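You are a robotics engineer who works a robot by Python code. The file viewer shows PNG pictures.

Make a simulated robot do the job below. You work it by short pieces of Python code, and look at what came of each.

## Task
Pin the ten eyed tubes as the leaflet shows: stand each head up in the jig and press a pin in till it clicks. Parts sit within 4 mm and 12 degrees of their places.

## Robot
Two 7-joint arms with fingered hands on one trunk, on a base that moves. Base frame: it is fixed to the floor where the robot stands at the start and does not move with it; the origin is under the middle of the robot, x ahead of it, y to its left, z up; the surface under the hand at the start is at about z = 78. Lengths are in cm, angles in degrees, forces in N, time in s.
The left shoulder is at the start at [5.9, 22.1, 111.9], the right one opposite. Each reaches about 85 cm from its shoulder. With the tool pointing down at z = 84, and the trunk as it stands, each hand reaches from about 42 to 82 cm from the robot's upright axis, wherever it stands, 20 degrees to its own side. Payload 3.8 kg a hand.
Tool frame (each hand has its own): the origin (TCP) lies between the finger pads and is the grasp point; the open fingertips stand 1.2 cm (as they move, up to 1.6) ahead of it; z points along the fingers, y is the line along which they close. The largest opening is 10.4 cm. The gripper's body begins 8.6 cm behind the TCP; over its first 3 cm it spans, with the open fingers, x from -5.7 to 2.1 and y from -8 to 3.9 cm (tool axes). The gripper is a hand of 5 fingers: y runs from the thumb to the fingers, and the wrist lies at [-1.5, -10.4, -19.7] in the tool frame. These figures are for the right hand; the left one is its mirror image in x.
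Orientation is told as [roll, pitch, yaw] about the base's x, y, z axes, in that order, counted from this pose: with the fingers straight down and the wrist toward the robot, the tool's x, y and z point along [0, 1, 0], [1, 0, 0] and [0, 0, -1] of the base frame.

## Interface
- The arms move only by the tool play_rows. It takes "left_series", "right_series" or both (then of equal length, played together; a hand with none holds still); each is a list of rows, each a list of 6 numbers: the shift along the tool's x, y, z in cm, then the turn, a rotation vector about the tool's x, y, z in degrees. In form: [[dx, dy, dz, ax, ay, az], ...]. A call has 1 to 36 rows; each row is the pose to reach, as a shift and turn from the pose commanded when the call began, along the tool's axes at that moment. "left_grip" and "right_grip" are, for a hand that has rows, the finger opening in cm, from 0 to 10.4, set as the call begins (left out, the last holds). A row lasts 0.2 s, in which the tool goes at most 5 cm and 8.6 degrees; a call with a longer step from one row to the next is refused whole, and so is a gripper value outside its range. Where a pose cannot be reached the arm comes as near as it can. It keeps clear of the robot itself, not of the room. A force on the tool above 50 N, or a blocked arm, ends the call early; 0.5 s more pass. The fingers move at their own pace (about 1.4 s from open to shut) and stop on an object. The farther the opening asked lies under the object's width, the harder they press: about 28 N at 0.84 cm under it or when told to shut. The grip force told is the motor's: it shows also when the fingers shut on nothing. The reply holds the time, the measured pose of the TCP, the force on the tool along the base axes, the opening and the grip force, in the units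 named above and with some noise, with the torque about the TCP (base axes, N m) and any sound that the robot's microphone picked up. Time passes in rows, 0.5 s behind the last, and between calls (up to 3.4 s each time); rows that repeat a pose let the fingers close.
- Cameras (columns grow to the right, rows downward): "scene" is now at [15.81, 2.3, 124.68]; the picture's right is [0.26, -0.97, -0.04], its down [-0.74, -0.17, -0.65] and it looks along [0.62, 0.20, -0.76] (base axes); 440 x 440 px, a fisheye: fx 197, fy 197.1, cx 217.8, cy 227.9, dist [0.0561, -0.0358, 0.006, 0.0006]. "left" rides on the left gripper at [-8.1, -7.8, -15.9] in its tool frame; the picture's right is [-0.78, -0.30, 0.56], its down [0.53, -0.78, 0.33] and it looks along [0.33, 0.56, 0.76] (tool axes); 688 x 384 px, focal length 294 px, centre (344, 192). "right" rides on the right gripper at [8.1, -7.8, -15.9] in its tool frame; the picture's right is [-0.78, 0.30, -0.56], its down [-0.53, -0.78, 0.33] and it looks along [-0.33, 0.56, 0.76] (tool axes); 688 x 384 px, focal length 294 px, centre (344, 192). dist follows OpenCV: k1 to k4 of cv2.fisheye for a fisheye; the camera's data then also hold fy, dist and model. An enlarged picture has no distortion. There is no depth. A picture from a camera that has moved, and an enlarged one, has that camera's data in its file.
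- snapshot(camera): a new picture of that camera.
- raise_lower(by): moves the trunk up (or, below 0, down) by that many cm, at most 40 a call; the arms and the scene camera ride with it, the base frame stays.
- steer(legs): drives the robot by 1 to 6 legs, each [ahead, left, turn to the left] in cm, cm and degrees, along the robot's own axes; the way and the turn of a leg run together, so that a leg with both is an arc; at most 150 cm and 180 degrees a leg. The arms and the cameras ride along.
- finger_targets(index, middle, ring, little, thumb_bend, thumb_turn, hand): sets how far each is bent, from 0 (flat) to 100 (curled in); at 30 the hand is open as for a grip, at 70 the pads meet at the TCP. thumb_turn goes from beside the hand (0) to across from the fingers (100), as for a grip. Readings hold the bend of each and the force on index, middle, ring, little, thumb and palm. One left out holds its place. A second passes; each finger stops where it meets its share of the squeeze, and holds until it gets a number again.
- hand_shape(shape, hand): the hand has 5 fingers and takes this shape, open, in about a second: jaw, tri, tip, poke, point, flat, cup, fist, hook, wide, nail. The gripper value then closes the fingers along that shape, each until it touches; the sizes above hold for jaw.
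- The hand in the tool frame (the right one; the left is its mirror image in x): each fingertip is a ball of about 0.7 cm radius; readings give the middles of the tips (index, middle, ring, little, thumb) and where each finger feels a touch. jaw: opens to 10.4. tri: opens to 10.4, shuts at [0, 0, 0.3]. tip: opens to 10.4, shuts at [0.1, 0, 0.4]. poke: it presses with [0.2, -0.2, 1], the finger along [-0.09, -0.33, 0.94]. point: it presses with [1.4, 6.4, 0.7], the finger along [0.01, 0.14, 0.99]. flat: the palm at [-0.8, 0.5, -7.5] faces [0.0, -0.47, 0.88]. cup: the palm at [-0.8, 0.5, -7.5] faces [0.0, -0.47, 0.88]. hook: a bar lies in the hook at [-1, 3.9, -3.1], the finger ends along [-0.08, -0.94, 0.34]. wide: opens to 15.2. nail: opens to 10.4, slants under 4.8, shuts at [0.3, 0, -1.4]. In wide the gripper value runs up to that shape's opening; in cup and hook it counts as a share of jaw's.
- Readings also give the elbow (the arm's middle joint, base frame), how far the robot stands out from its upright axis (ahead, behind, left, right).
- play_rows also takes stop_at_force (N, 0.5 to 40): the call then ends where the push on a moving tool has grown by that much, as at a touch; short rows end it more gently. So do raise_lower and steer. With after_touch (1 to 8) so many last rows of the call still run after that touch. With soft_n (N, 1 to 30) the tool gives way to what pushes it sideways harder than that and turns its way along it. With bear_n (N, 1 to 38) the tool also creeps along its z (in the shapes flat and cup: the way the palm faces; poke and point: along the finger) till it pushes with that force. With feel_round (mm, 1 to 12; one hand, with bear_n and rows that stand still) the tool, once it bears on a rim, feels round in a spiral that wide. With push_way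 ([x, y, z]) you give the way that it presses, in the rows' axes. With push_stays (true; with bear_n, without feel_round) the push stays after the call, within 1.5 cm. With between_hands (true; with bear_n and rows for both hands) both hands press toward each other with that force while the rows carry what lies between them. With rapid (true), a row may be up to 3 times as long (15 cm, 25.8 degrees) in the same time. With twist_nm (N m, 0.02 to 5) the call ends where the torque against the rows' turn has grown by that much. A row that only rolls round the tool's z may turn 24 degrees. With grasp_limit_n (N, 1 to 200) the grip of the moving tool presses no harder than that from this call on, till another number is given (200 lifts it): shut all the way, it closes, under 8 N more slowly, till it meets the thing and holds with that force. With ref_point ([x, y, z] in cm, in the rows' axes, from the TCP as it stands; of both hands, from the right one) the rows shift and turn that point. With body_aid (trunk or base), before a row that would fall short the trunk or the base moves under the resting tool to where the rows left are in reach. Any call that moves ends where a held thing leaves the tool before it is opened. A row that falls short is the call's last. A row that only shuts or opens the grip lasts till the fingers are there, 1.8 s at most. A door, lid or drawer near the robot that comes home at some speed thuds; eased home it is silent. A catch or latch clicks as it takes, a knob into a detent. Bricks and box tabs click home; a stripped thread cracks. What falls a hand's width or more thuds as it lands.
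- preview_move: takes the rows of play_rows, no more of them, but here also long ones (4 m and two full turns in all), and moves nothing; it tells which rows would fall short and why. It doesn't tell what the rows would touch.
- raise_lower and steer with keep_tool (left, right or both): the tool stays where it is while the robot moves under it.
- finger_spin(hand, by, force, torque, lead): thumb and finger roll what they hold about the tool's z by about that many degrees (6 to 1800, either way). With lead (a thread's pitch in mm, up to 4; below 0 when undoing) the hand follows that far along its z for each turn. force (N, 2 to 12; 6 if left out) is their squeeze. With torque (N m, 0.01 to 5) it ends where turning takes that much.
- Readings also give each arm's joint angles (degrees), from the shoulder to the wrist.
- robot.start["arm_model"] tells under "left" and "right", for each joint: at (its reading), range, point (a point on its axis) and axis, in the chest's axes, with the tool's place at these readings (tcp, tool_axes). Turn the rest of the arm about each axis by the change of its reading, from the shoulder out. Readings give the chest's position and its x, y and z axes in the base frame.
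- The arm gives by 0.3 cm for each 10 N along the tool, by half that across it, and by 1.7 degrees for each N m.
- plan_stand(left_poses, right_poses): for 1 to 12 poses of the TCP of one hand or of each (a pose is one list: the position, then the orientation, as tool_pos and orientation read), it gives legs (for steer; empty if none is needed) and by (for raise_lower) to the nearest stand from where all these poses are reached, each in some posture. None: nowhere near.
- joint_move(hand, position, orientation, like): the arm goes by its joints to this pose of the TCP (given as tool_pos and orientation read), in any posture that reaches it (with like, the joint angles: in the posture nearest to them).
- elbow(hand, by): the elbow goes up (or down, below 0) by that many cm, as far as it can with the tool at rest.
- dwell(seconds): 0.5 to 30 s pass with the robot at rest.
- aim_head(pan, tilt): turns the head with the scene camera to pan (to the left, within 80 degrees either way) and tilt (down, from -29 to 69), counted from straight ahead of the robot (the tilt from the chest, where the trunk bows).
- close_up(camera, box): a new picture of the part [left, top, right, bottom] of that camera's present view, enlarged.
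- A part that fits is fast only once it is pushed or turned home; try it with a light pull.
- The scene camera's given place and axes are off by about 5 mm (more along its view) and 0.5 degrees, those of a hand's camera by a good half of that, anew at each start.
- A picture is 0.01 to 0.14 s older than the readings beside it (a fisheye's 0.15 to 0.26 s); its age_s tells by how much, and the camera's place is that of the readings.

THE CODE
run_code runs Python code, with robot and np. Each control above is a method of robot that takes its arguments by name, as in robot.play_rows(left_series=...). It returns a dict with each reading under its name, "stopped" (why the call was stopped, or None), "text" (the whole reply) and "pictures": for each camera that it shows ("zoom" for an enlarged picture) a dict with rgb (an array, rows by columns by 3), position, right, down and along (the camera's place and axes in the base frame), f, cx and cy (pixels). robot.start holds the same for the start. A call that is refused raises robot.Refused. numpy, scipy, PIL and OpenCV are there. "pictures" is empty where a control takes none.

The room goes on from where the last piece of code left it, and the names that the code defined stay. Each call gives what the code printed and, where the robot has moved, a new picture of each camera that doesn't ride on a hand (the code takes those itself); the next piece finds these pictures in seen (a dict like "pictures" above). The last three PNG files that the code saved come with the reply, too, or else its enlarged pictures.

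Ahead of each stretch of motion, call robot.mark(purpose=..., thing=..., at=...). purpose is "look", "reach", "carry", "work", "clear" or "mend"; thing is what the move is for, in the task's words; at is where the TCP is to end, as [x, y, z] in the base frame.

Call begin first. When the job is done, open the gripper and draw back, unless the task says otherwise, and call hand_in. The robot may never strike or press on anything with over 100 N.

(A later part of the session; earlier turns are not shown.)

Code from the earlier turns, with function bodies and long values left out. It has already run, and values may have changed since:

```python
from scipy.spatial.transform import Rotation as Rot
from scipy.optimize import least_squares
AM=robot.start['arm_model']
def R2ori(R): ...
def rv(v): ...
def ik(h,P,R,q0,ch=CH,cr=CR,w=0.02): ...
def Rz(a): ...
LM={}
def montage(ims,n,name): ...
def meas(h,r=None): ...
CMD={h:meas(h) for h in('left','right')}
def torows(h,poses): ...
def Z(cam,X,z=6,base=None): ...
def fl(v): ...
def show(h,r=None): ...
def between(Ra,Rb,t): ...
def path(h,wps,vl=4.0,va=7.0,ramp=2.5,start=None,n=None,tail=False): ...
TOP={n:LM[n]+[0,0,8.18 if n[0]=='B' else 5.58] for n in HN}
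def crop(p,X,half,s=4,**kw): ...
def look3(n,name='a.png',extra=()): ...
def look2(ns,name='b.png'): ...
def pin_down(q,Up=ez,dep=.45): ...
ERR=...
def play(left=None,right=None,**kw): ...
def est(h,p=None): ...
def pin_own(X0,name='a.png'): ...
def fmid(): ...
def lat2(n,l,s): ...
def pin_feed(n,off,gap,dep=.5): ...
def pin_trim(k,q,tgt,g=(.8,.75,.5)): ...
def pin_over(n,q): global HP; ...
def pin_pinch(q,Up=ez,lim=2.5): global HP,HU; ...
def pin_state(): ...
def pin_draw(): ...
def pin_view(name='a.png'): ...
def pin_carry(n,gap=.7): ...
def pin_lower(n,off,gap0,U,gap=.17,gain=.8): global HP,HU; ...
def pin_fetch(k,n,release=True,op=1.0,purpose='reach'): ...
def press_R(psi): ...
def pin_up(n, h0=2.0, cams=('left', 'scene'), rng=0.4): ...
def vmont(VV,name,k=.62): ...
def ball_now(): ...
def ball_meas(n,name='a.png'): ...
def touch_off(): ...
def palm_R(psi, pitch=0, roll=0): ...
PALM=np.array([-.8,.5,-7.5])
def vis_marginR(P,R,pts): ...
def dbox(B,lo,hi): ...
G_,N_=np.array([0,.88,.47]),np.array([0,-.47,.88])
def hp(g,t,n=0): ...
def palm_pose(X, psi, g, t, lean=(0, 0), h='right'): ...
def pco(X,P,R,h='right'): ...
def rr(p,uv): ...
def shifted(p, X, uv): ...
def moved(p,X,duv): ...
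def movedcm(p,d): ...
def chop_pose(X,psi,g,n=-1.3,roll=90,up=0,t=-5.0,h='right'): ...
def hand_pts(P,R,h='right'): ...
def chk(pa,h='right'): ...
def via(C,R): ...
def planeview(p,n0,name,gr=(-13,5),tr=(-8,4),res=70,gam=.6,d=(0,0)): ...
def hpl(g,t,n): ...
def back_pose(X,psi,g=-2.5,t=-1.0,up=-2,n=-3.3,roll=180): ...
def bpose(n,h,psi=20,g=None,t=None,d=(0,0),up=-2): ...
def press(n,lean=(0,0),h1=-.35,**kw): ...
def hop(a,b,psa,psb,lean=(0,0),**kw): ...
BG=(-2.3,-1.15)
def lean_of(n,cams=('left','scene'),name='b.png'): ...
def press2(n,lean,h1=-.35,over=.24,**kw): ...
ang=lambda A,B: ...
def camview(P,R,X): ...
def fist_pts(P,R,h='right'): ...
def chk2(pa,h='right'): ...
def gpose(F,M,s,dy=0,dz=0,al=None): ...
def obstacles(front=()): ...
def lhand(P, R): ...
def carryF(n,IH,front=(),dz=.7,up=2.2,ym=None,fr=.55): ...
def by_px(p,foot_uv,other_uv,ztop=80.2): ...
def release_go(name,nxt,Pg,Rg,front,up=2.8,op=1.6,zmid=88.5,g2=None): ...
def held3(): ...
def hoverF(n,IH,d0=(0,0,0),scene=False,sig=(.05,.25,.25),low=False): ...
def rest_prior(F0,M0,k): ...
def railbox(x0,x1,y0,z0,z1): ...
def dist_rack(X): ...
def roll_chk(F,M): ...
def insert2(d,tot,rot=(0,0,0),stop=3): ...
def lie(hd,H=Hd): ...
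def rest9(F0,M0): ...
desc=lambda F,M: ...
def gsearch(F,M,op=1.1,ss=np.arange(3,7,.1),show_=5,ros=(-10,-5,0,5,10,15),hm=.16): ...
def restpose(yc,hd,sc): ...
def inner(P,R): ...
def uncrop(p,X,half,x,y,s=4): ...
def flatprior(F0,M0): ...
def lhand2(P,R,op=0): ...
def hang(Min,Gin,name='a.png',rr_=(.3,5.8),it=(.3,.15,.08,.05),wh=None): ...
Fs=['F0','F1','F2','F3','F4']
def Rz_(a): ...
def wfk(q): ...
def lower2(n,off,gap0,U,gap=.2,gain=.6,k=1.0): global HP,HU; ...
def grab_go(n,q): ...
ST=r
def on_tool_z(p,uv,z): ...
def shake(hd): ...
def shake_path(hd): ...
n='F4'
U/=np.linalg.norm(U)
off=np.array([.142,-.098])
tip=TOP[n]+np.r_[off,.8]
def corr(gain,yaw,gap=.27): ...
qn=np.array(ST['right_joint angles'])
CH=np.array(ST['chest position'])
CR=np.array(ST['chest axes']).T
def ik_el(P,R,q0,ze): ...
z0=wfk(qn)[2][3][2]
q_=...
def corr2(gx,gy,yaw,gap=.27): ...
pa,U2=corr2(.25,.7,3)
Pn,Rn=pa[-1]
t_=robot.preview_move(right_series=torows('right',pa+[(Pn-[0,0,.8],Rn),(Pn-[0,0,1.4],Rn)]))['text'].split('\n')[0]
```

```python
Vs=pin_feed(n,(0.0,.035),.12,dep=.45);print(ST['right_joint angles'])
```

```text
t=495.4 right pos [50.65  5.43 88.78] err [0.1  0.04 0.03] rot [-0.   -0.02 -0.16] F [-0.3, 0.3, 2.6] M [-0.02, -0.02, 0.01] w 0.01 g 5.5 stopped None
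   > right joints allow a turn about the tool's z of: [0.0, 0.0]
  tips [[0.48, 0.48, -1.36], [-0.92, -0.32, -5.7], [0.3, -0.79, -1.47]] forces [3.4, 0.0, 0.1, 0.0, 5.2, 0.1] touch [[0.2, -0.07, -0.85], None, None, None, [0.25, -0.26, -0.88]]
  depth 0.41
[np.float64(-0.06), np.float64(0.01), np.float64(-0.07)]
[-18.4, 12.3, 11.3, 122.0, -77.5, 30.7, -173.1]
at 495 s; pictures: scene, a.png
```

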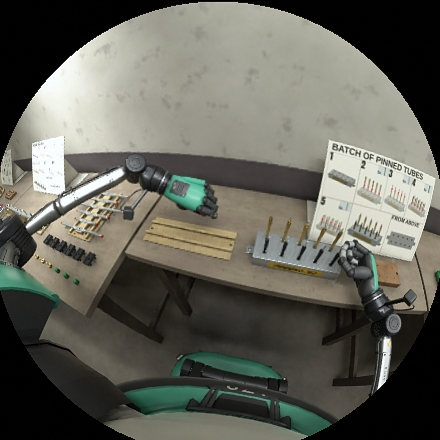

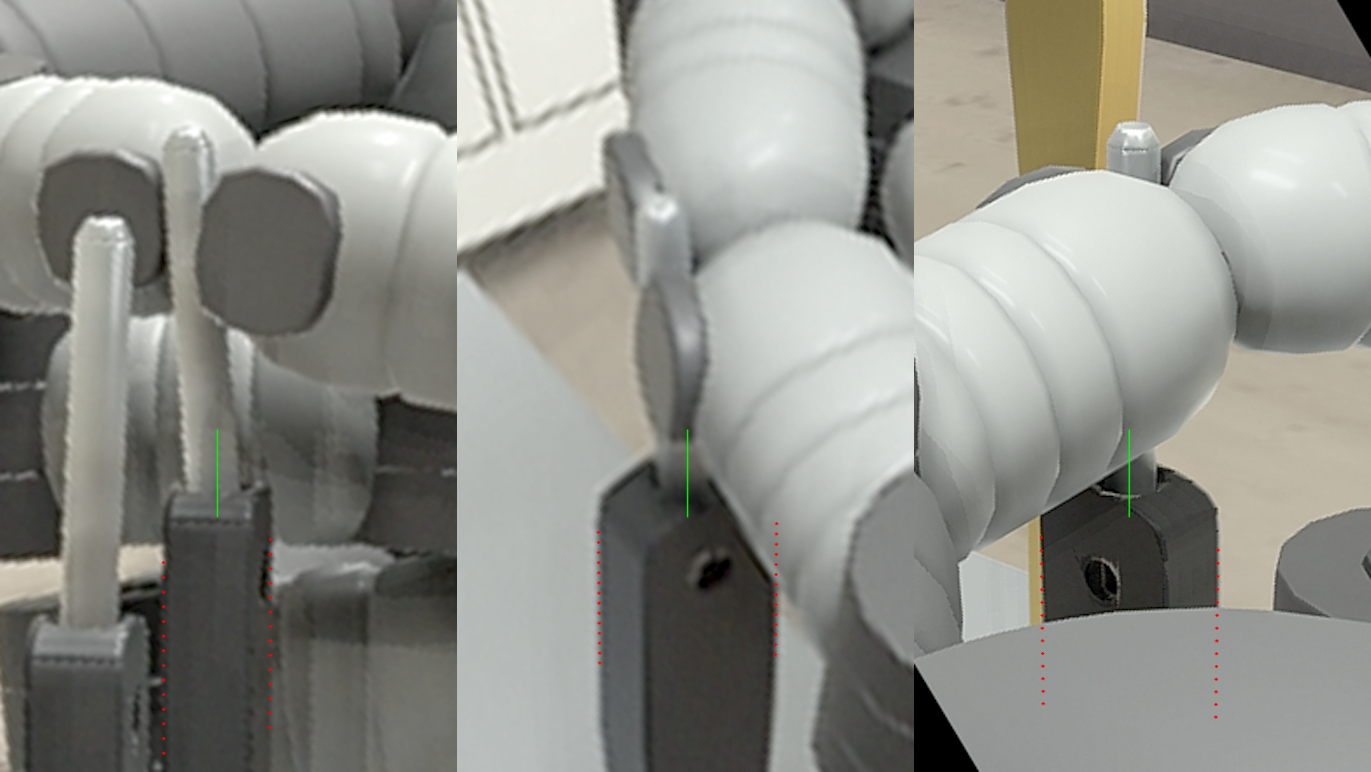

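```python
print(PALM,G_,N_,BG)
rng_=np.random.default_rng(1);rg=np.array(AM['right']['range'])
for n_ in ('F4','F0'):
  for psi in (10,25):
    P_,R_=bpose(n_,1.0,psi=psi,g=-.8);sols=[]
    for i in range(14):
        s=ik('right',P_,R_,rng_.uniform(rg[:,0],rg[:,1]),CH,CR)
        if s[1]<.2 and not any(np.abs(s[0]-t[0]).max()<15 for t in sols): sols.append(s)
    print(n_,psi,P_.round(1),R2ori(R_))
    for s in sols: print('    ',s[0].round(0),round(s[2]),s[3].round(0))
```

```text
[-0.8  0.5 -7.5] [0.   0.88 0.47] [ 0.   -0.47  0.88] (-2.3, -1.15)
F4 10 [54.7  3.4 98.6] [180.   30.1  10. ]
     [ 15.  58. -46. 122. -88. -53. -55.] 22 [ 15. -22.  95.]
     [  4.  50. -32. 122.  85.  43. 125.] 22 [ 11. -20.  92.]
     [ -12.   -4.    1.  122.  -46.   18. -133.] 19 [ 3.  3. 84.]
     [-12.  -6.   2. 122. 128. -19.  51.] 17 [ 3.  4. 84.]
F4 25 [54.8  4.6 98.6] [180.   30.1  25. ]
     [ 27.  67. -58. 120.  82.  49. 146.] 24 [ 17. -25.  99.]
     [ 29.  67. -60. 120. -97. -50. -34.] 24 [ 17. -25. 100.]
     [-66. 134.  20. 120. -68. -92. -29.] 0 [ 32. -19. 115.]
     [ -10.    8.    2.  120.  -48.   25. -117.] 24 [ 4. -3. 84.]
     [-66. 134.  20. 120. 112.  92. 151.] 0 [ 32. -19. 115.]
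     [ -9.   2.   5. 120. 122. -29.  70.] 24 [ 4. -0. 84.]
F0 10 [55.1 21.8 98.6] [180.   30.1  10. ]
     [ 27.  25. -61. 111. -87. -54. -80.] 33 [20. -9. 86.]
     [-12. -23. -19. 111. 148. -18.   4.] 0 [ 4. 14. 86.]
F0 25 [55.2 23.  98.6] [180.   30.1  25. ]
     [ 33.  34. -65. 112. -88. -45. -66.] 32 [ 22. -13.  89.]
     [  -6.   -9.  -20.  112.  -50.   16. -142.] 14 [ 6.  7. 84.]
     [ -6. -10. -20. 112. 129. -16.  40.] 13 [ 6.  7. 84.]
     [ 21.  28. -52. 112.  83.  34. 115.] 32 [ 18. -10.  86.]
at 495 s; pictures: none, as the robot has not moved
```

```python
OB=np.array([LM[k]+[0,0,z] for k in TOP for z in np.arange(0,(9.4 if k[0]=='B' else 7.75),.25)])
def boxd(C,lo,hi): return np.linalg.norm(np.maximum(np.maximum(np.array(lo)-C,C-np.array(hi)),0),axis=1)
def fist_clear(P,R,O=OB):
    V=(O-P)@R-PALM;C=np.c_[V@G_,V[:,0],V@N_]
    d=[boxd(C,[-6,-5.1,-3.3],[3.3,2.8,4.5]),boxd(C,[0,0,2],[5.3,4.2,6]),boxd(C,[-13.5,6.5,-6],[-9,11.5,-1]),boxd(C,[-12,-4.3,-6],[-6,2.7,1]),boxd(C,[-20,-5.2,-10],[-12,3.8,-1])]
    return float(round(min(x.min() for x in d)-.2,1))
Pc,Rc=CMD['right'];P1=Pc-3.6*Rc[:,2]+[0,0,1.2]
pa0=path('right',[(Pc-1.6*Rc[:,2]+[0,0,.15],Rc),(P1,Rc)],vl=2.2)
Pe,Re=bpose('F4',2.8,psi=10,g=-.8)
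cp=lambda P,R:P+R@PALM
print(cp(P1,Rc),cp(Pe,Re))
atp=lambda C,R:(np.array(C)-R@PALM,R)
ws=[atp([45.5,-4.5,92],between(Rc,Re,.35)),atp([47.3,-1,95],between(Rc,Re,.8)),bpose('F4',3.4,psi=12,g=-.8,d=(-.5,-1.2)),(Pe,Re)]
pa1=path('right',ws,vl=3.5,va=7.5,start=pa0[-1],tail=True)
print(len(pa0),len(pa1),[fist_clear(*p) for p in pa1])
ext=[bpose('F4',-.4,psi=10,g=-.8)]
for n_ in ('F3','F2','F1','F0'): ext+=[bpose(n_,3,psi=10,g=-.8),bpose(n_,-.4,psi=10,g=-.8)]
print(robot.preview_move(right_series=torows('right',pa0+pa1+ext))['text'].split('\n')[0][:400])
print([fist_clear(*bpose(n_,1.0,psi=10,g=-.8),O=OB[OB[:,0]>53]) for n_ in Fs])
```

```text
[46.35 -4.84 88.61] [51.26  3.62 93.71]
4 16 [3.0, 3.2, 3.8, 3.5, 3.0, 2.8, 3.2, 3.4, 3.1, 2.3, 1.0, 0.9, 1.3, 0.7, 0.4, 0.4]
right hand would fall short: row 24, 25, 26, 27, 28, 29 (row 24: the arm would meet the robot's body; short by 1.7 cm and 0.0 degrees; another posture of the arm reaches the last pose; with body_aid the robot looks for a place from which the rows are in reach)
[0.3, 0.3, 0.3, 0.3, 0.3]
at 495 s; pictures: scene
```

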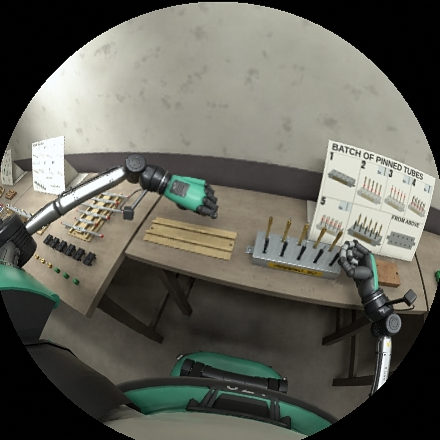

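```python
P1=Pc-5.5*Rc[:,2]+[0,0,2.2]
q1,e=ik_el(P1,Rc,qn,z0+1);print(q1.round(0),e)
Pj,Rj=bpose('F4',5.5,psi=12,g=-.8,d=(-2.5,-3))
sj=ik('right',Pj,Rj,np.array([15,58,-46,122,-88,-53,-55]),CH,CR);print(sj[0].round(0),sj[1])
for t in np.linspace(0,1,11):
    p,r_,J=wfk(q1+(sj[0]-q1)*t);print(cp(p,r_).round(1),fist_clear(p,r_),'lowest',fist_pts(p,r_)[:,2].min().round(1),'elbow',J[3].round(0))
pa0=path('right',[(Pc-1.6*Rc[:,2]+[0,0,.15],Rc),(P1,Rc)],vl=2.6);print(robot.preview_move(right_series=torows('right',pa0))['text'].split('\n')[0])
```

```text
[ -24.   16.   21.  125.  -70.   35. -172.] 0.23675836827114466
[  8.  72. -38. 132. -83. -55. -52.] 0.0017717037277682915
[45.5 -6.6 89.6] 4.7 lowest 83.7 elbow [-2. -8. 87.]
[48.  -4.7 91.1] 3.5 lowest 85.0 elbow [ -0. -10.  87.]
[49.7 -2.8 92.4] 1.2 lowest 86.2 elbow [  2. -12.  88.]
[50.9 -1.  93.5] 0.8 lowest 87.3 elbow [  4. -15.  88.]
[51.6  0.5 94.4] 0.4 lowest 87.7 elbow [  6. -17.  89.]
[51.8  1.7 95. ] 0.3 lowest 88.0 elbow [  7. -19.  91.]
[51.7  2.5 95.4] 0.2 lowest 88.1 elbow [  9. -20.  92.]
[51.3  2.8 95.7] 0.9 lowest 88.1 elbow [ 10. -22.  94.]
[50.7  2.6 95.9] 1.5 lowest 88.0 elbow [ 11. -23.  96.]
[49.8  1.9 96.1] 2.5 lowest 87.4 elbow [ 12. -25.  99.]
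[48.8  0.7 96.4] 3.2 lowest 86.9 elbow [ 13. -26. 101.]
every row is in reach
at 495 s; pictures: scene
```

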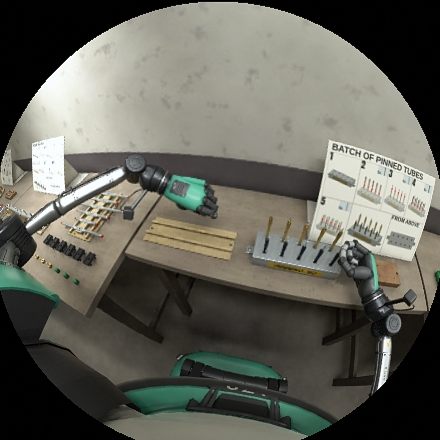

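```python
for h_,d_,up_ in ((8,(-3.5,-5),2.2),(9,(-4,-6),3.5),(7,(-4,-7),3.5)):
    P1=Pc-5.5*Rc[:,2]+[0,0,up_];q1,e=ik_el(P1,Rc,qn,z0+1)
    Pj,Rj=bpose('F4',h_,psi=12,g=-.8,d=d_);sj=ik('right',Pj,Rj,np.array([15,58,-46,122,-88,-53,-55]),CH,CR)
    print(h_,d_,sj[0].round(0),[fist_clear(*wfk(q1+(sj[0]-q1)*t)[:2]) for t in np.linspace(0,1,11)])
P1=Pc-3.6*Rc[:,2]+[0,0,1.2];pa0=path('right',[(Pc-1.6*Rc[:,2]+[0,0,.15],Rc),(P1,Rc)],vl=2.2)
for ps1,ps2,zz in ((45,25,0),(60,35,0),(0,0,0),(45,25,3),(-15,0,0)):
    Ra=bpose('F4',3,psi=ps1,g=-.8)[1]
    ws=[atp([45.5,-4.5,92+zz],between(Rc,Ra,.4)),atp([47.3,-1,95.5+zz],between(Rc,Ra,.9)),bpose('F4',3.6,psi=ps2,g=-.8,d=(-.8,-1.2)),(Pe,Re)]
    pa1=path('right',ws,vl=3.5,va=8,start=pa0[-1])
    print(ps1,ps2,zz,len(pa1),min(fist_clear(*p) for p in pa1),robot.preview_move(right_series=torows('right',pa0+pa1+ext))['text'].split('\n')[0][:130])
```

```text
8 (-3.5, -5) [  8.  83. -38. 137. -78. -60. -48.] [4.7, 3.5, 1.2, 1.1, 0.8, 0.8, 1.2, 2.1, 3.2, 4.4, 5.7]
9 (-4, -6) [ 14.  89. -44. 138. -77. -63. -45.] [4.9, 3.0, 1.7, 1.5, 1.2, 1.3, 2.3, 3.2, 4.2, 5.1, 6.9]
7 (-4, -7) [ 12.  88. -44. 135. -81. -64. -42.] [4.9, 3.1, 1.0, 1.3, 1.0, 1.0, 1.0, 1.6, 2.1, 3.1, 5.3]
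45 25 0 19 0.4 right hand would fall short: row 27, 28, 29, 30, 31, 32 (row 27: the arm would meet the robot's body; short by 3.7 cm and 0.0 degr
60 35 0 21 0.4 right hand would fall short: row 29, 30, 31, 32, 33, 34 (row 29: the arm would meet the robot's body; short by 3.6 cm and 0.0 degr
0 0 0 16 0.4 right hand would fall short: row 17, 24, 25, 26, 27, 28, 29 (row 17: the arm would meet the robot's body; short by 1.7 cm and 3.0 
45 25 3 19 0.4 right hand would fall short: row 27, 28, 29, 30, 31, 32 (row 27: the arm would meet the robot's body; short by 2.7 cm and 0.0 degr
-15 0 0 17 0.4 right hand would fall short: row 14, 15, 16, 17, 25, 26, 27, 28, 29, 30 (row 14: the arm would meet the robot's body; short by 0.9
at 495 s; pictures: scene
```

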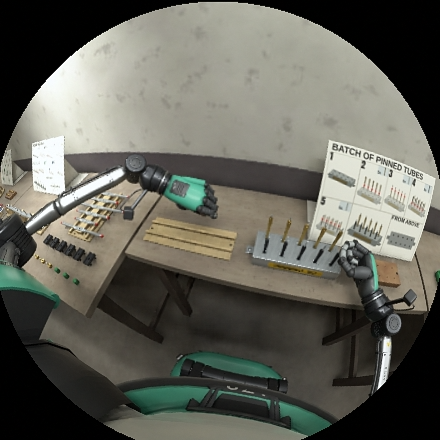

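```python
for bk,up_,dx,h_,d_ in ((8,4,-1,8,(-4,-5)),(9,5,-1,7,(-4,-5)),(8,6,-1.5,7,(-4,-4)),(7,7,-1.5,7,(-3,-4))):
    P1=Pc-bk*Rc[:,2]+[dx,0,up_];q1,e=ik_el(P1,Rc,qn,z0+2)
    Pj,Rj=bpose('F4',h_,psi=12,g=-.8,d=d_);sj=ik('right',Pj,Rj,np.array([15,58,-46,122,-88,-53,-55]),CH,CR);qj,e2=ik_el(Pj,Rj,sj[0],97)
    pa0=path('right',[(Pc-1.7*Rc[:,2]+[0,0,.2],Rc),(P1,Rc)],vl=3.2)
    print(bk,up_,q1.round(0),qj.round(0),[fist_clear(*wfk(q1+(qj-q1)*t)[:2]) for t in np.linspace(0,1,11)],robot.preview_move(right_series=torows('right',pa0))['text'].split('\n')[0][:60])
```

```text
8 4 [ -28.   17.   27.  128.  -65.   37. -172.] [-21.  57.  -3. 137. -90. -37. -51.] [7.4, 7.3, 6.4, 5.3, 4.7, 4.8, 5.1, 5.1, 4.2, 4.2, 5.8] every row is in reach
9 5 [ -29.   17.   29.  128.  -64.   38. -171.] [-21.  58.  -5. 136. -92. -38. -49.] [8.6, 8.3, 7.0, 5.8, 5.0, 4.9, 4.9, 4.9, 3.9, 3.5, 4.8] every row is in reach
8 6 [ -29.   17.   29.  131.  -67.   37. -168.] [-18.  59.  -9. 136. -90. -40. -52.] [8.3, 7.4, 5.8, 4.7, 4.5, 4.6, 4.6, 3.9, 2.9, 3.3, 4.8] every row is in reach
7 7 [ -29.   18.   28.  133.  -70.   35. -164.] [-14.  60. -12. 135. -88. -40. -53.] [8.0, 6.4, 5.0, 4.6, 4.7, 4.6, 4.3, 3.6, 3.1, 3.6, 4.7] every row is in reach
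at 495 s; pictures: scene
```

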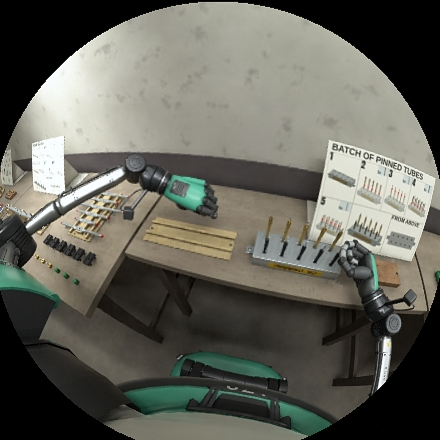

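```python
P1=Pc-7.3*Rc[:,2]+[-1.5,0,6]
robot.mark(purpose='clear',thing='pin',at=fl(P1))
r=play(right=[CMD['right']],right_grip=1.2);show('right')
r=play(right=path('right',[(Pc-1.7*Rc[:,2]+[0,0,.2],Rc),(P1,Rc)],vl=3.2));print(r['right_joint angles'])
r=robot.hand_shape(shape='fist',hand='right');ST=r
Vs=look2(Fs,'a.png')
Pj,Rj=bpose('F4',7,psi=12,g=-.8,d=(-3,-4));sj=ik('right',Pj,Rj,np.array([15,58,-46,122,-88,-53,-55]),CH,CR);qj,e2=ik_el(Pj,Rj,sj[0],99)
q1=np.array(r['right_joint angles']);print(qj.round(0),[fist_clear(*wfk(q1+(qj-q1)*t)[:2]) for t in np.linspace(0,1,11)])
```

```text
t=496.7 right pos [50.67  5.42 88.73] err [ 0.12  0.03 -0.02] rot [ 0.04  0.07 -0.26] F [-0.6, -0.1, 0.2] M [-0.02, 0.01, 0.0] w 1.19 g 0.1 stopped None
   > left_mean force: [0.15, -0.11, 0.07]
   > right_mean force: [0.01, -0.25, 0.35]
   > right joints allow a turn about the tool's z of: [0.0, 0.0]
  tips [[0.32, 1.36, -1.4], [-0.93, -0.47, -4.74], [0.23, -1.44, -1.52]] forces [0.0, 0.0, 0.0, 0.1, 0.0, 0.0] touch None
t=498.3 right pos [46.26 -1.23 94.28] err [ 0.29 -0.01 -0.11] rot [-0.05  0.11 -0.16] F [-0.3, 0.1, 0.3] M [0.01, -0.01, -0.03] w 1.2 g 0.2 stopped None
   > right joints allow a turn about the tool's z of: [360.0, 0.0]
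[-26.1, 13.8, 28.0, 130.9, -72.2, 39.4, -164.9]
[-11.  65. -16. 135. -86. -45. -52.] [7.6, 6.3, 4.8, 4.4, 4.1, 4.0, 3.6, 3.3, 3.1, 3.7, 4.7]
at 500 s; pictures: scene, a.png
```

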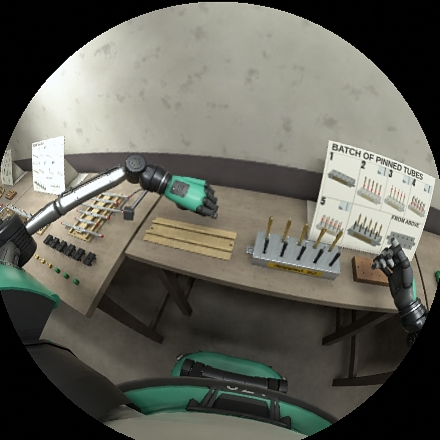

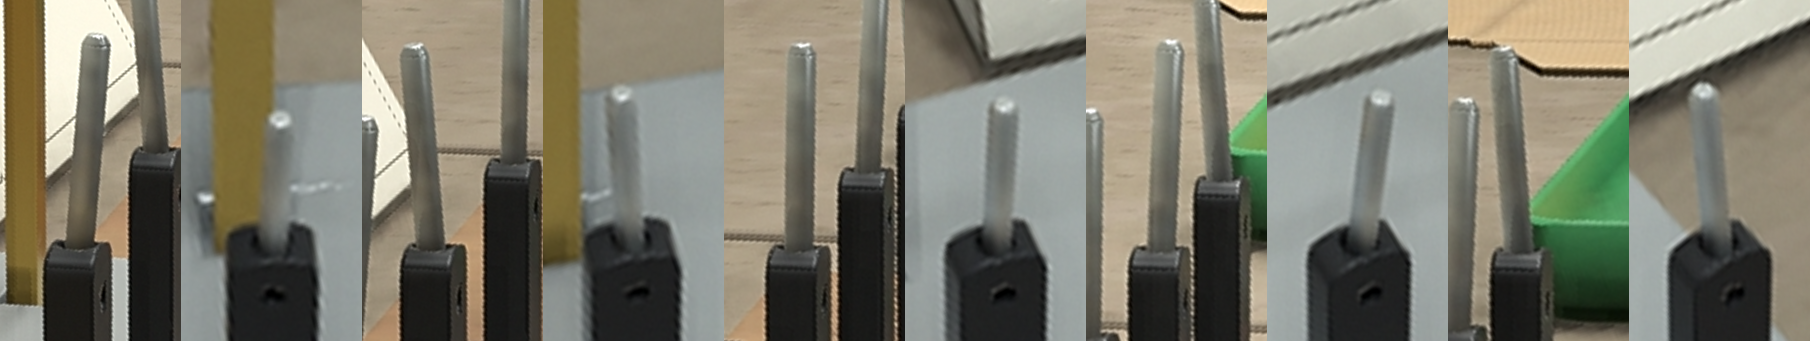

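```python
LEAN={k:lat2(k,*v) for k,v in dict(F0=(.18,.08),F1=(-.18,-.09),F2=(.03,.06),F3=(.09,.18),F4=(-.17,-.18)).items()};print(LEAN)
robot.mark(purpose='reach',thing='pin in the black tube',at=fl(Pe))
r=robot.joint_move(hand='right',position=fl(Pj),orientation=fl(R2ori(Rj)),like=fl(qj));ST=r
print(r['stopped'],r['right_tool_pos'],Pj,r['right_orientation'],r['right_joint angles'],r['time'],r.get('heard'))
CMD['right']=(Pj.copy(),Rj.copy());ERR['right']=[]
ext=[bpose('F4',3,psi=10,g=-.8),bpose('F4',-.4,psi=10,g=-.8)]
for n_ in ('F3','F2','F1','F0'): ext+=[bpose(n_,3,psi=10,g=-.8),bpose(n_,-.4,psi=10,g=-.8)]
print(robot.preview_move(right_series=torows('right',ext))['text'].split('\n')[0][:300])
```

```text
{'F0': array([-0.17, -0.07]), 'F1': array([0.17, 0.05]), 'F2': array([-0.02, -0.06]), 'F3': array([-0.07, -0.17]), 'F4': array([0.16, 0.11])}
None [51.71, -0.41, 104.54] [ 51.72  -0.44 104.65] [179.9, 30.0, 11.9] [-6.8, 68.5, -20.7, 134.2, -84.6, -48.7, -51.8] 502.6 None
every row is in reach
at 503 s; pictures: scene
```

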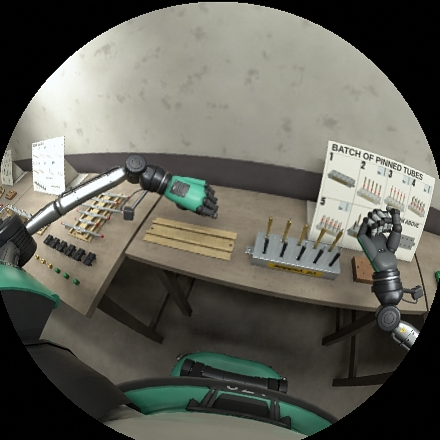

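```python
def hpt(g,t,n,P,R): return P+R@(PALM+g*G_+n*N_+[t,0,0])
P,R=est('right');X=hpt(-.8,-1.15,-3.3,P,R)
pl=Z('left',X+[0,0,1.5],6);pr=Z('right',X,2.5)
ln=[(hpt(g,t,-3.3,P,R),hpt(g,t,-2.8,P,R)) for g in(-2.3,-.8,1,2,3.3) for t in(-1.15,)]+[(hpt(-6,-1.15,-3.3,P,R),hpt(3.3,-1.15,-3.3,P,R)),(hpt(3.3,-1.15,-3.3,P,R),hpt(3.3,-1.15,0,P,R))]
montage([crop(pl,X+[0,0,1.5],5.2,lines=ln),crop(pr,X,5,lines=ln)],2,'a.png')
```

```text
at 503 s; pictures: a.png
```

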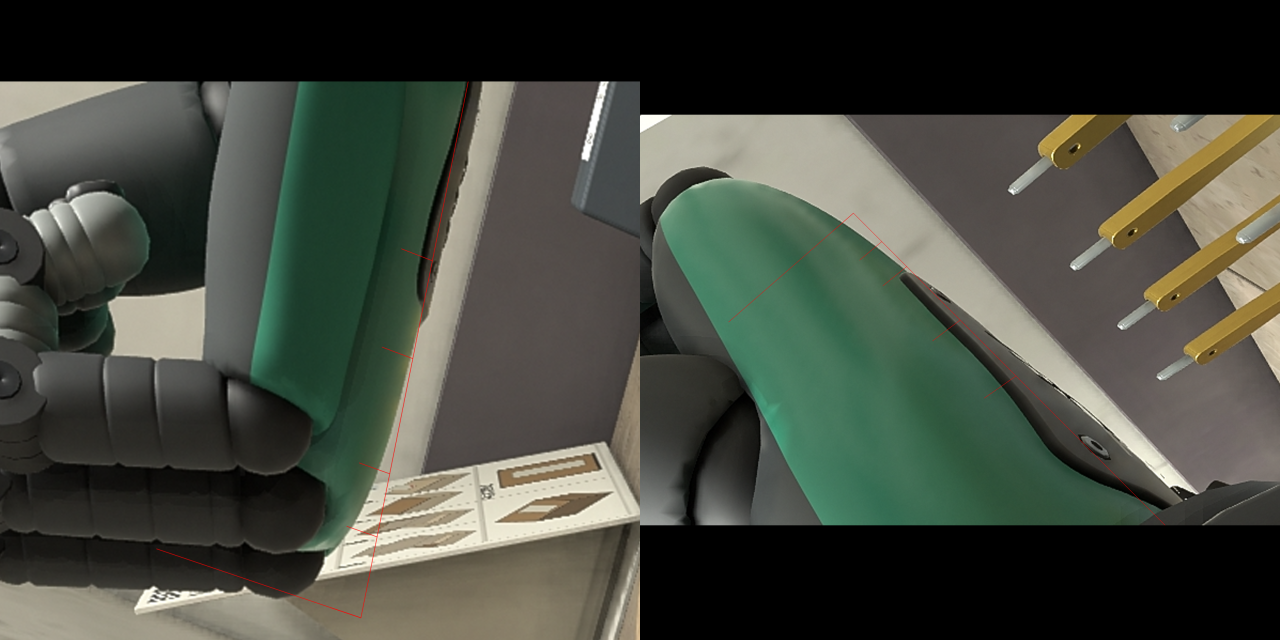

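```python
KW=dict(g=-.3,t=-1.25,up=-3.5);PS=5
ext=[]
for n_ in ('F4','F3','F2','F1','F0'): ext+=[bpose(n_,3,psi=PS,**KW),bpose(n_,-.5,psi=PS,**KW)]
t_=robot.preview_move(right_series=torows('right',ext))['text'].split('\n')[0];print(t_[:200])
pa=path('right',[bpose('F4',4.0,psi=PS,d=(-.3,-.6),**KW),bpose('F4',2.75,psi=PS,d=LEAN['F4'],**KW)],vl=2.4,tail=True);print([fist_clear(*p) for p in pa])
def fview(n,name='a.png'):
    X=TOP[n]+[1.5,0,2];P,R=est('right')
    ln=[(hpt(g,KW['t'],-3.3,P,R),hpt(g,KW['t'],-2.9,P,R)) for g in(-2.3,KW['g'],2)]+[(hpt(-3,KW['t'],-3.3,P,R),hpt(3,KW['t'],-3.3,P,R))]
    montage([crop(Z('left',X,6),X,4.2,lines=ln),crop(Z('right',TOP[n]+[0,0,1.5],2.5),TOP[n]+[0,0,1.5],4.2,lines=ln)],2,name)
if t_.startswith('every'):
    robot.mark(purpose='reach',thing='pin in the black tube',at=fl(pa[-1][0]))
    r=play(right=pa);print(r['right_finger forces'],r['right_joint angles']);fview('F4')
```

```text
every row is in reach
[4.5, 3.9, 2.4, 1.3, 0.8, 0.7, 0.6]
t=504.0 right pos [ 54.59   3.03 100.34] err [0.1  0.03 0.03] rot [ 0.02 -0.2  -0.  ] F [0.1, -0.2, 0.0] M [0.02, 0.03, 0.01] w 0.0 g 0.2 stopped None
   > right joints allow a turn about the tool's z of: [200.0, -160.0]
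[0.1, 0.0, 0.0, 0.0, 0.0, 0.0] [4.1, 49.1, -32.3, 125.5, -85.9, -46.1, -66.3]
at 504 s; pictures: scene, a.png
```

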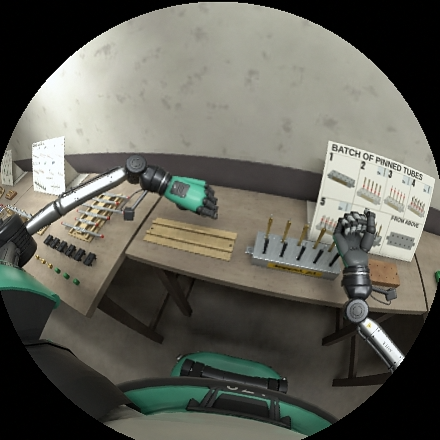

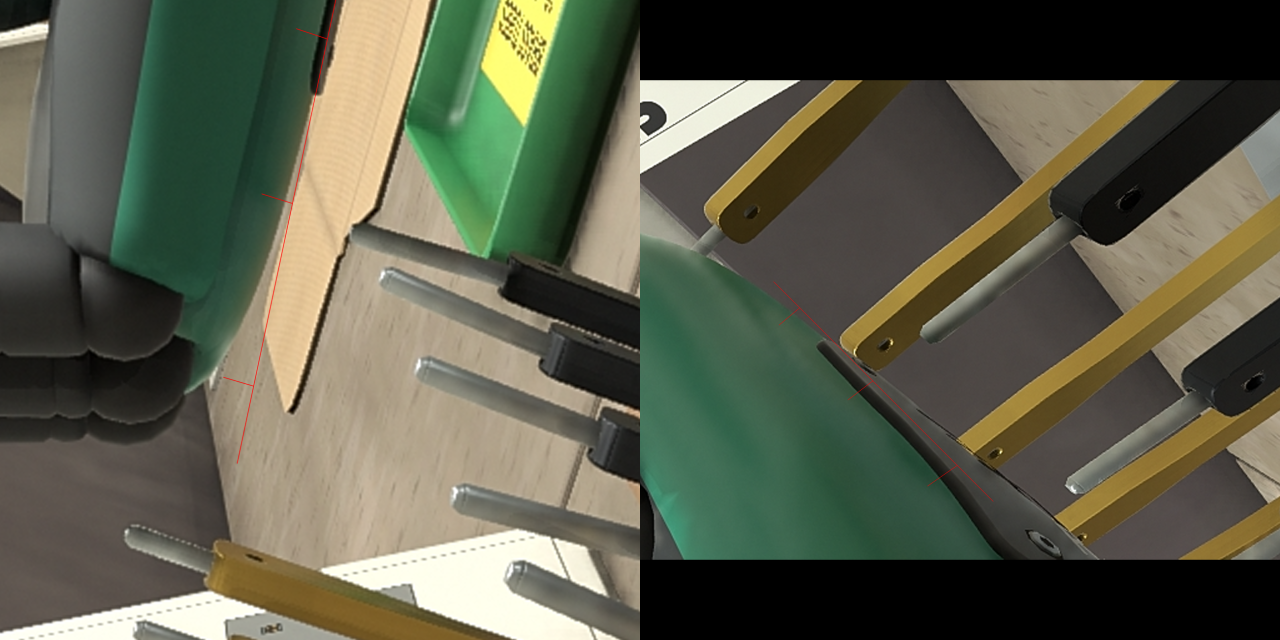

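```python
def press3(n,h1=-.3,over=.15,stop=26):
    l=np.array(LEAN[n],float);e=-l/np.linalg.norm(l)*min(over,np.linalg.norm(l))
    hs=[(2.3,0,),(1.85,.05),(1.5,.45),(1.1,.9),(.65,1),(.15,1),(h1,1)]
    pa=[bpose(n,h,psi=PS,d=l+(e-l)*k,**KW) for h,k in hs]
    robot.mark(purpose='work',thing='pin in the black tube',at=fl(pa[-1][0]))
    r=play(right=pa,stop_at_force=stop);P,R=meas('right',r);print('heard',r.get('heard'),r['right_finger forces'],'tube top',pco(TOP[n],P,R));fview(n);return r
r=press3('F4')
```

```text
t=505.8 right pos [54.35  2.81 97.83] err [ 0.14 -0.    0.57] rot [ 0.18 -0.08 -0.  ] F [-0.8, 0.4, 11.0] M [0.17, 0.47, 0.04] w 0.0 g 0.0 stopped None
   > right joints allow a turn about the tool's z of: [190.0, -160.0]
   > heard: snap
heard snap [0.0, 0.1, 0.0, 0.0, 0.0, 11.5] tube top [-0.31 -1.31 -3.55]
at 506 s; pictures: scene, a.png
```

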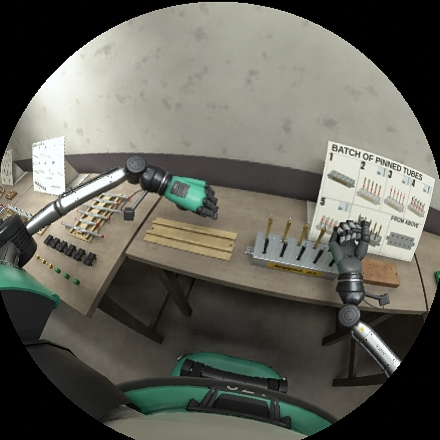

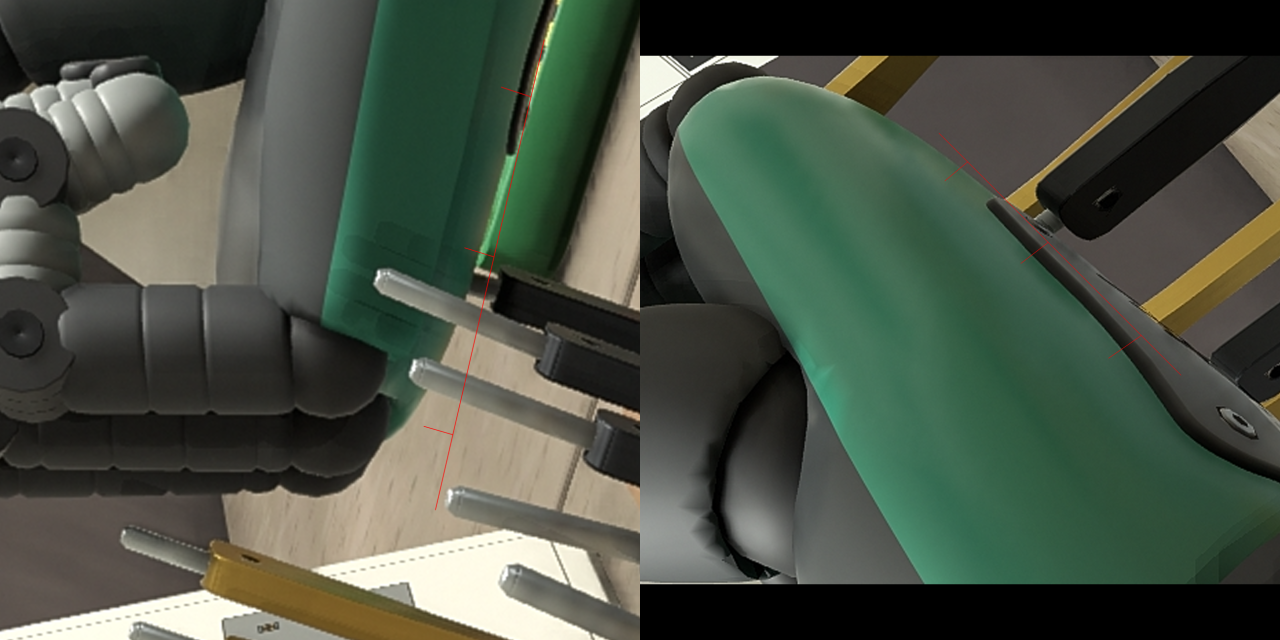

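```python
r=hop('F4','F3',PS,PS,lean=LEAN['F3'],**KW);fview('F3')
```

```text
t=507.8 right pos [ 54.47   7.53 100.07] err [ 0.1   0.2  -0.29] rot [-0.08 -0.11  0.15] F [0.2, -0.3, 0.4] M [0.03, 0.0, -0.02] w 0.0 g 0.0 stopped None
   > right joints allow a turn about the tool's z of: [200.0, -160.0]
[0.1, 0.1, 0.0, 0.0, 0.1, 0.0]
at 508 s; pictures: scene, a.png
```

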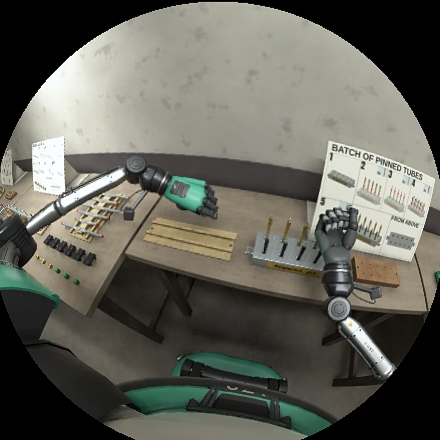

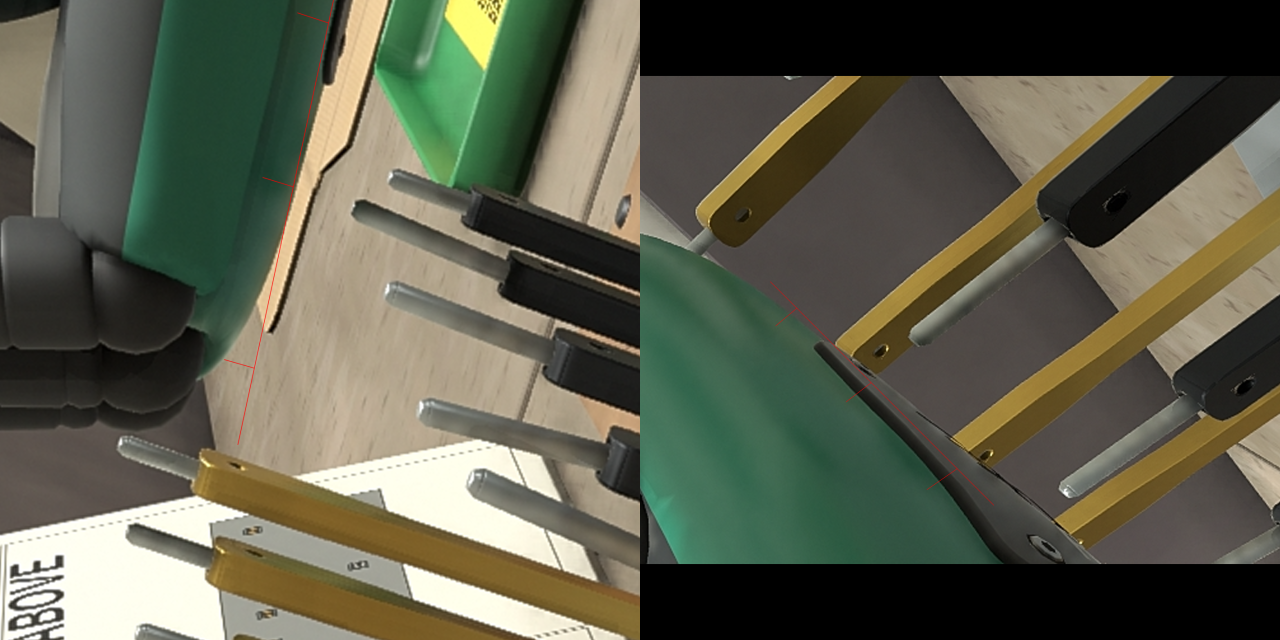

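```python
r=press3('F3')
if r.get('heard')=='snap' and not r['stopped']:
    r=hop('F3','F2',PS,PS,lean=LEAN['F2'],**KW);fview('F2','b.png')
```

```text
t=509.5 right pos [54.37  7.76 97.69] err [-0.12  0.12  0.43] rot [ 0.17  0.01 -0.  ] F [-0.4, -0.5, 8.7] M [0.18, 0.48, -0.01] w 0.0 g 0.0 stopped None
   > right joints allow a turn about the tool's z of: [190.0, -160.0]
   > heard: snap
heard snap [0.1, 0.0, 0.0, 0.0, 0.0, 11.7] tube top [-0.25 -0.95 -3.41]
t=511.4 right pos [ 54.7   11.96 100.35] err [ 0.19 -0.08 -0.01] rot [-0.07 -0.21  0.05] F [1.2, -0.1, -0.9] M [0.05, -0.02, 0.02] w 0.0 g 0.0 stopped None
   > right joints allow a turn about the tool's z of: [210.0, -150.0]
[0.1, 0.1, 0.0, 0.0, 0.1, 0.0]
at 511 s; pictures: scene, a.png, b.png
```

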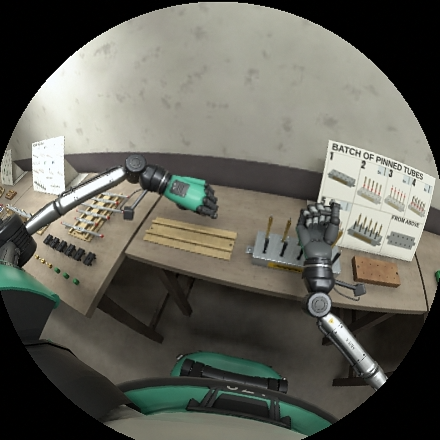

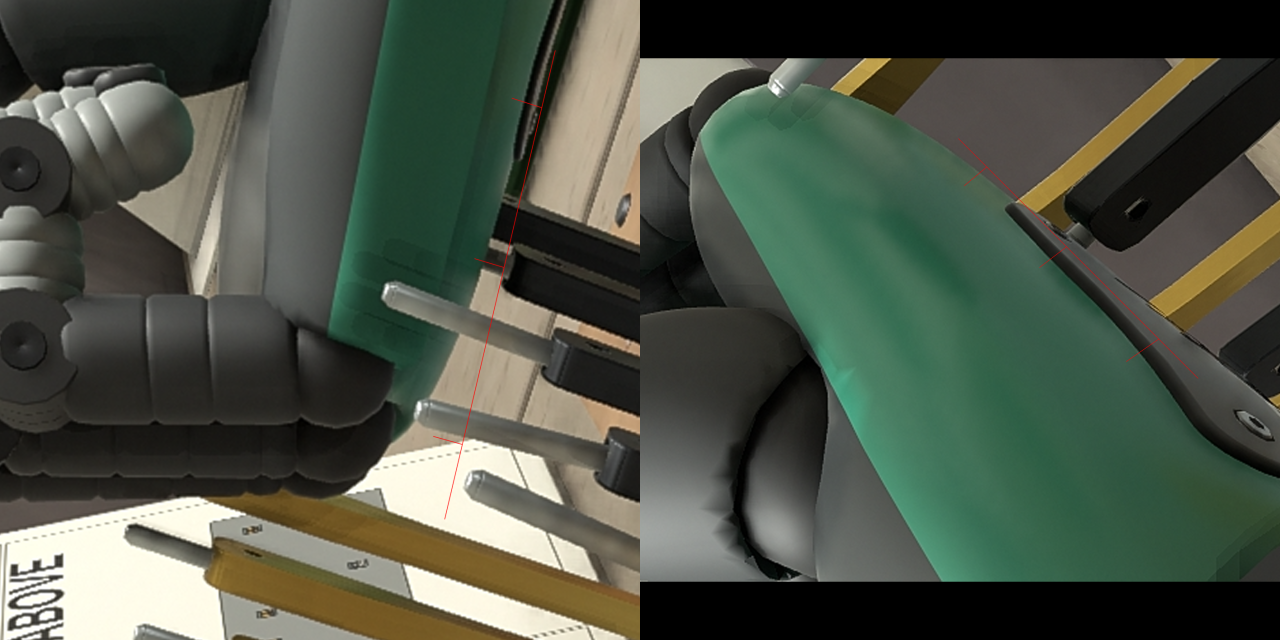

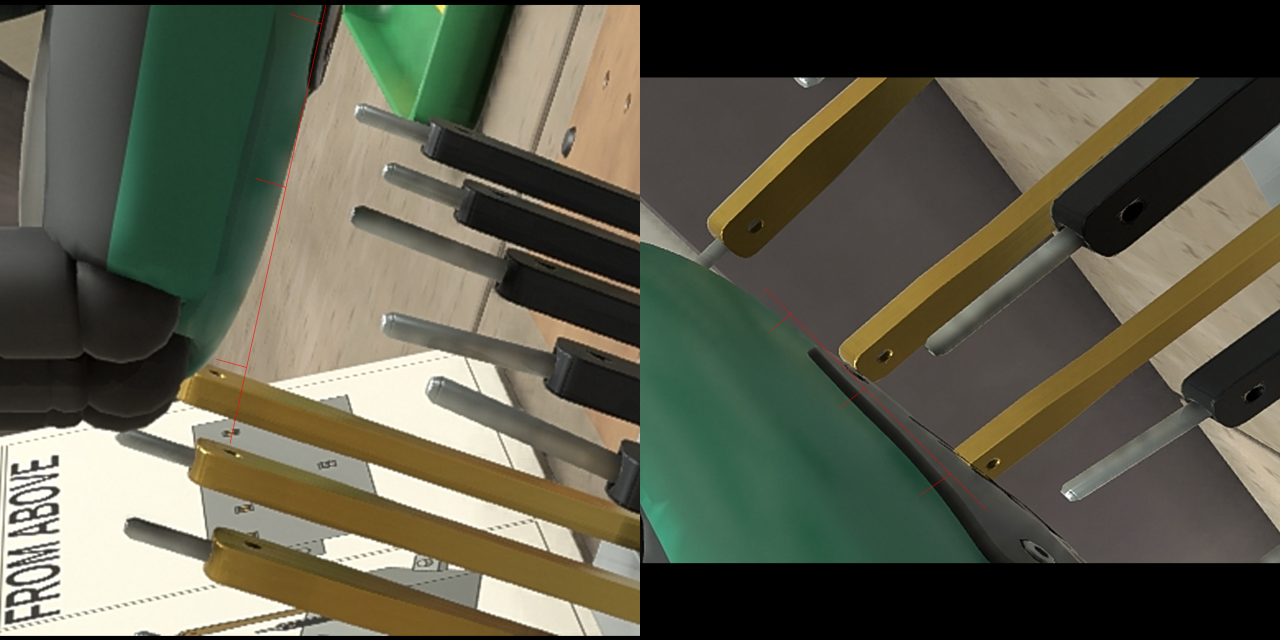

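```python
r=press3('F2')
if r.get('heard')=='snap' and not r['stopped']:
    r=hop('F2','F1',PS,PS,lean=LEAN['F1'],**KW);fview('F1','b.png')
```

```text
t=513.2 right pos [54.56 12.09 97.65] err [ 0.   -0.06  0.39] rot [ 0.26 -0.08  0.04] F [-0.1, 0.0, 10.9] M [0.13, 0.5, 0.02] w 0.0 g 0.0 stopped None
   > right joints allow a turn about the tool's z of: [200.0, -150.0]
   > heard: snap
heard snap [0.0, 0.1, 0.1, 0.0, 0.1, 11.8] tube top [-0.33 -1.22 -3.38]
t=514.9 right pos [ 54.8   16.76 100.46] err [-0.01  0.01  0.1 ] rot [ 0.01 -0.1   0.  ] F [0.0, 0.1, 0.0] M [-0.01, -0.02, 0.0] w 0.0 g 0.0 stopped None
   > right joints allow a turn about the tool's z of: [210.0, -150.0]
[0.1, 0.0, 0.0, 0.0, 0.0, 0.0]
at 515 s; pictures: scene, a.png, b.png
```

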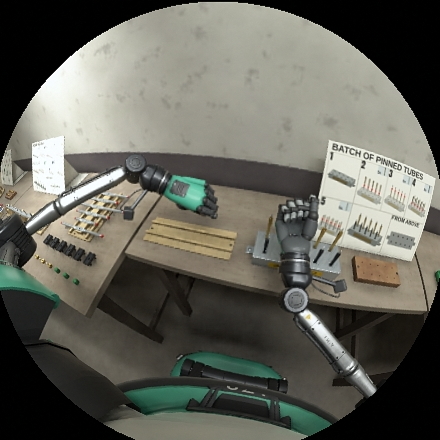

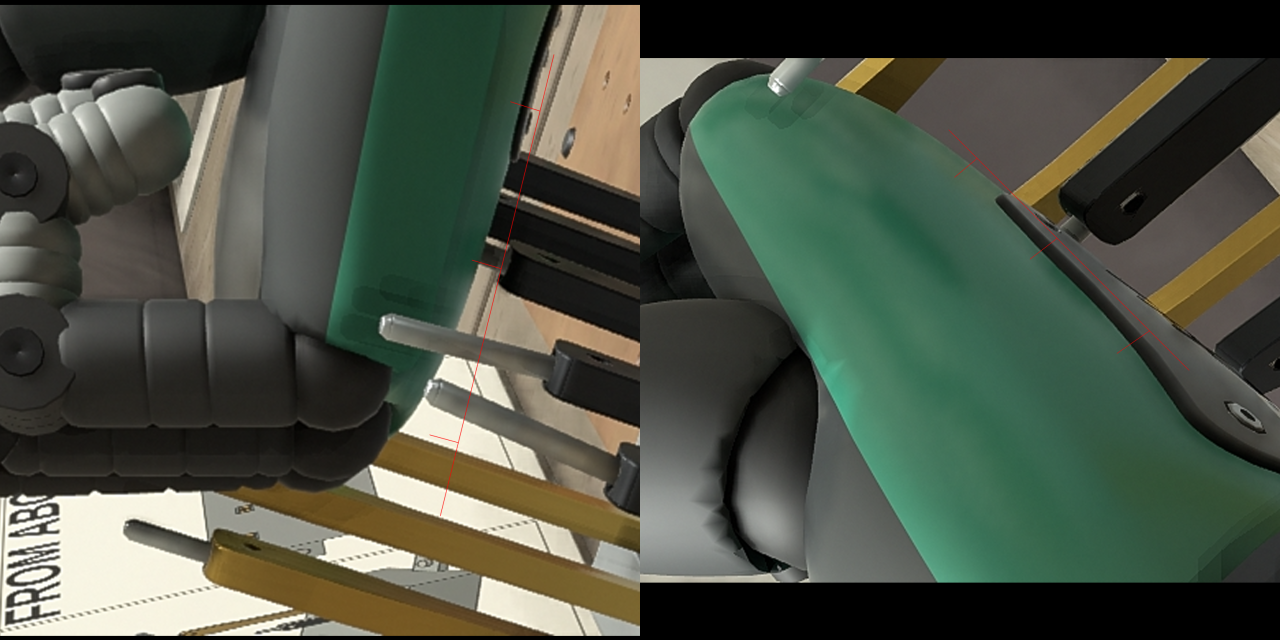

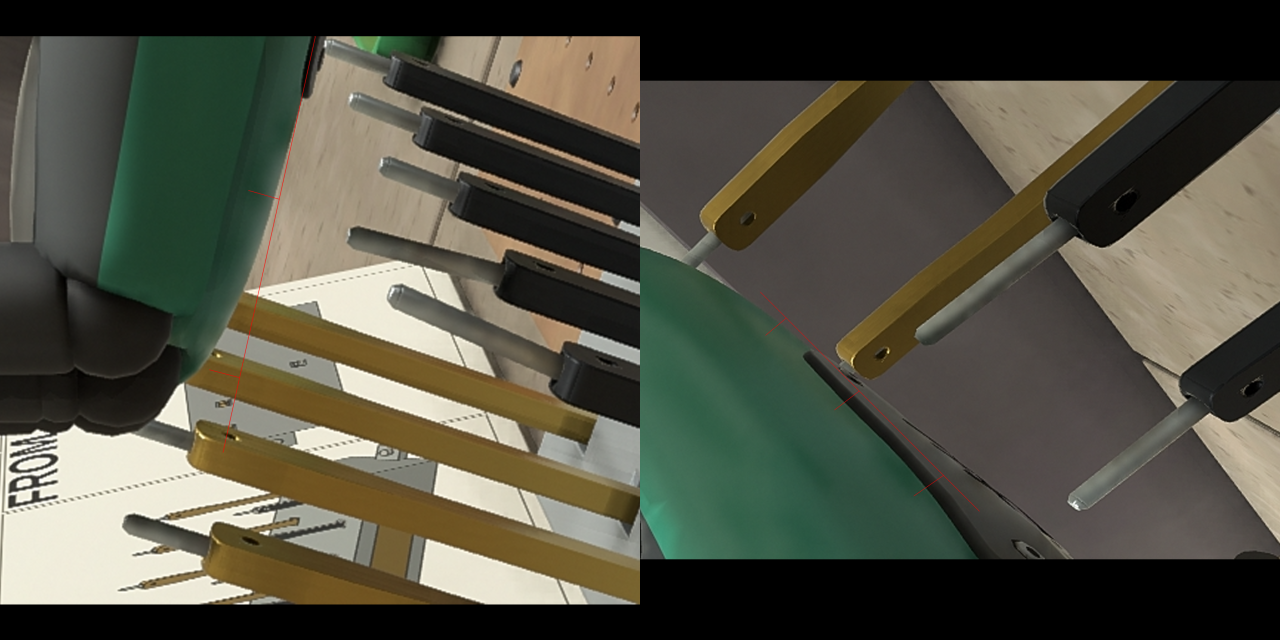

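```python
r=press3('F1')
if r.get('heard')=='snap' and not r['stopped']:
    r=hop('F1','F0',PS,PS,lean=LEAN['F0'],**KW);fview('F0','b.png')
```

```text
t=516.6 right pos [54.52 16.79 97.6 ] err [0.03 0.13 0.34] rot [0.16 0.11 0.1 ] F [-0.8, -0.1, 9.5] M [0.11, 0.35, 0.02] w 0.0 g 0.1 stopped None
   > right joints allow a turn about the tool's z of: [200.0, -150.0]
   > heard: snap
heard snap [0.0, 0.0, 0.0, 0.0, 0.0, 10.1] tube top [-0.17 -1.12 -3.33]
t=518.3 right pos [ 54.6   21.2  100.39] err [ 0.03 -0.03  0.03] rot [-0.08 -0.11  0.05] F [-0.7, -0.6, 0.1] M [0.0, -0.01, 0.02] w 0.0 g 0.1 stopped None
   > right joints allow a turn about the tool's z of: [210.0, -140.0]
[0.1, 0.1, 0.0, 0.0, 0.0, 0.0]
at 518 s; pictures: scene, a.png, b.png
```

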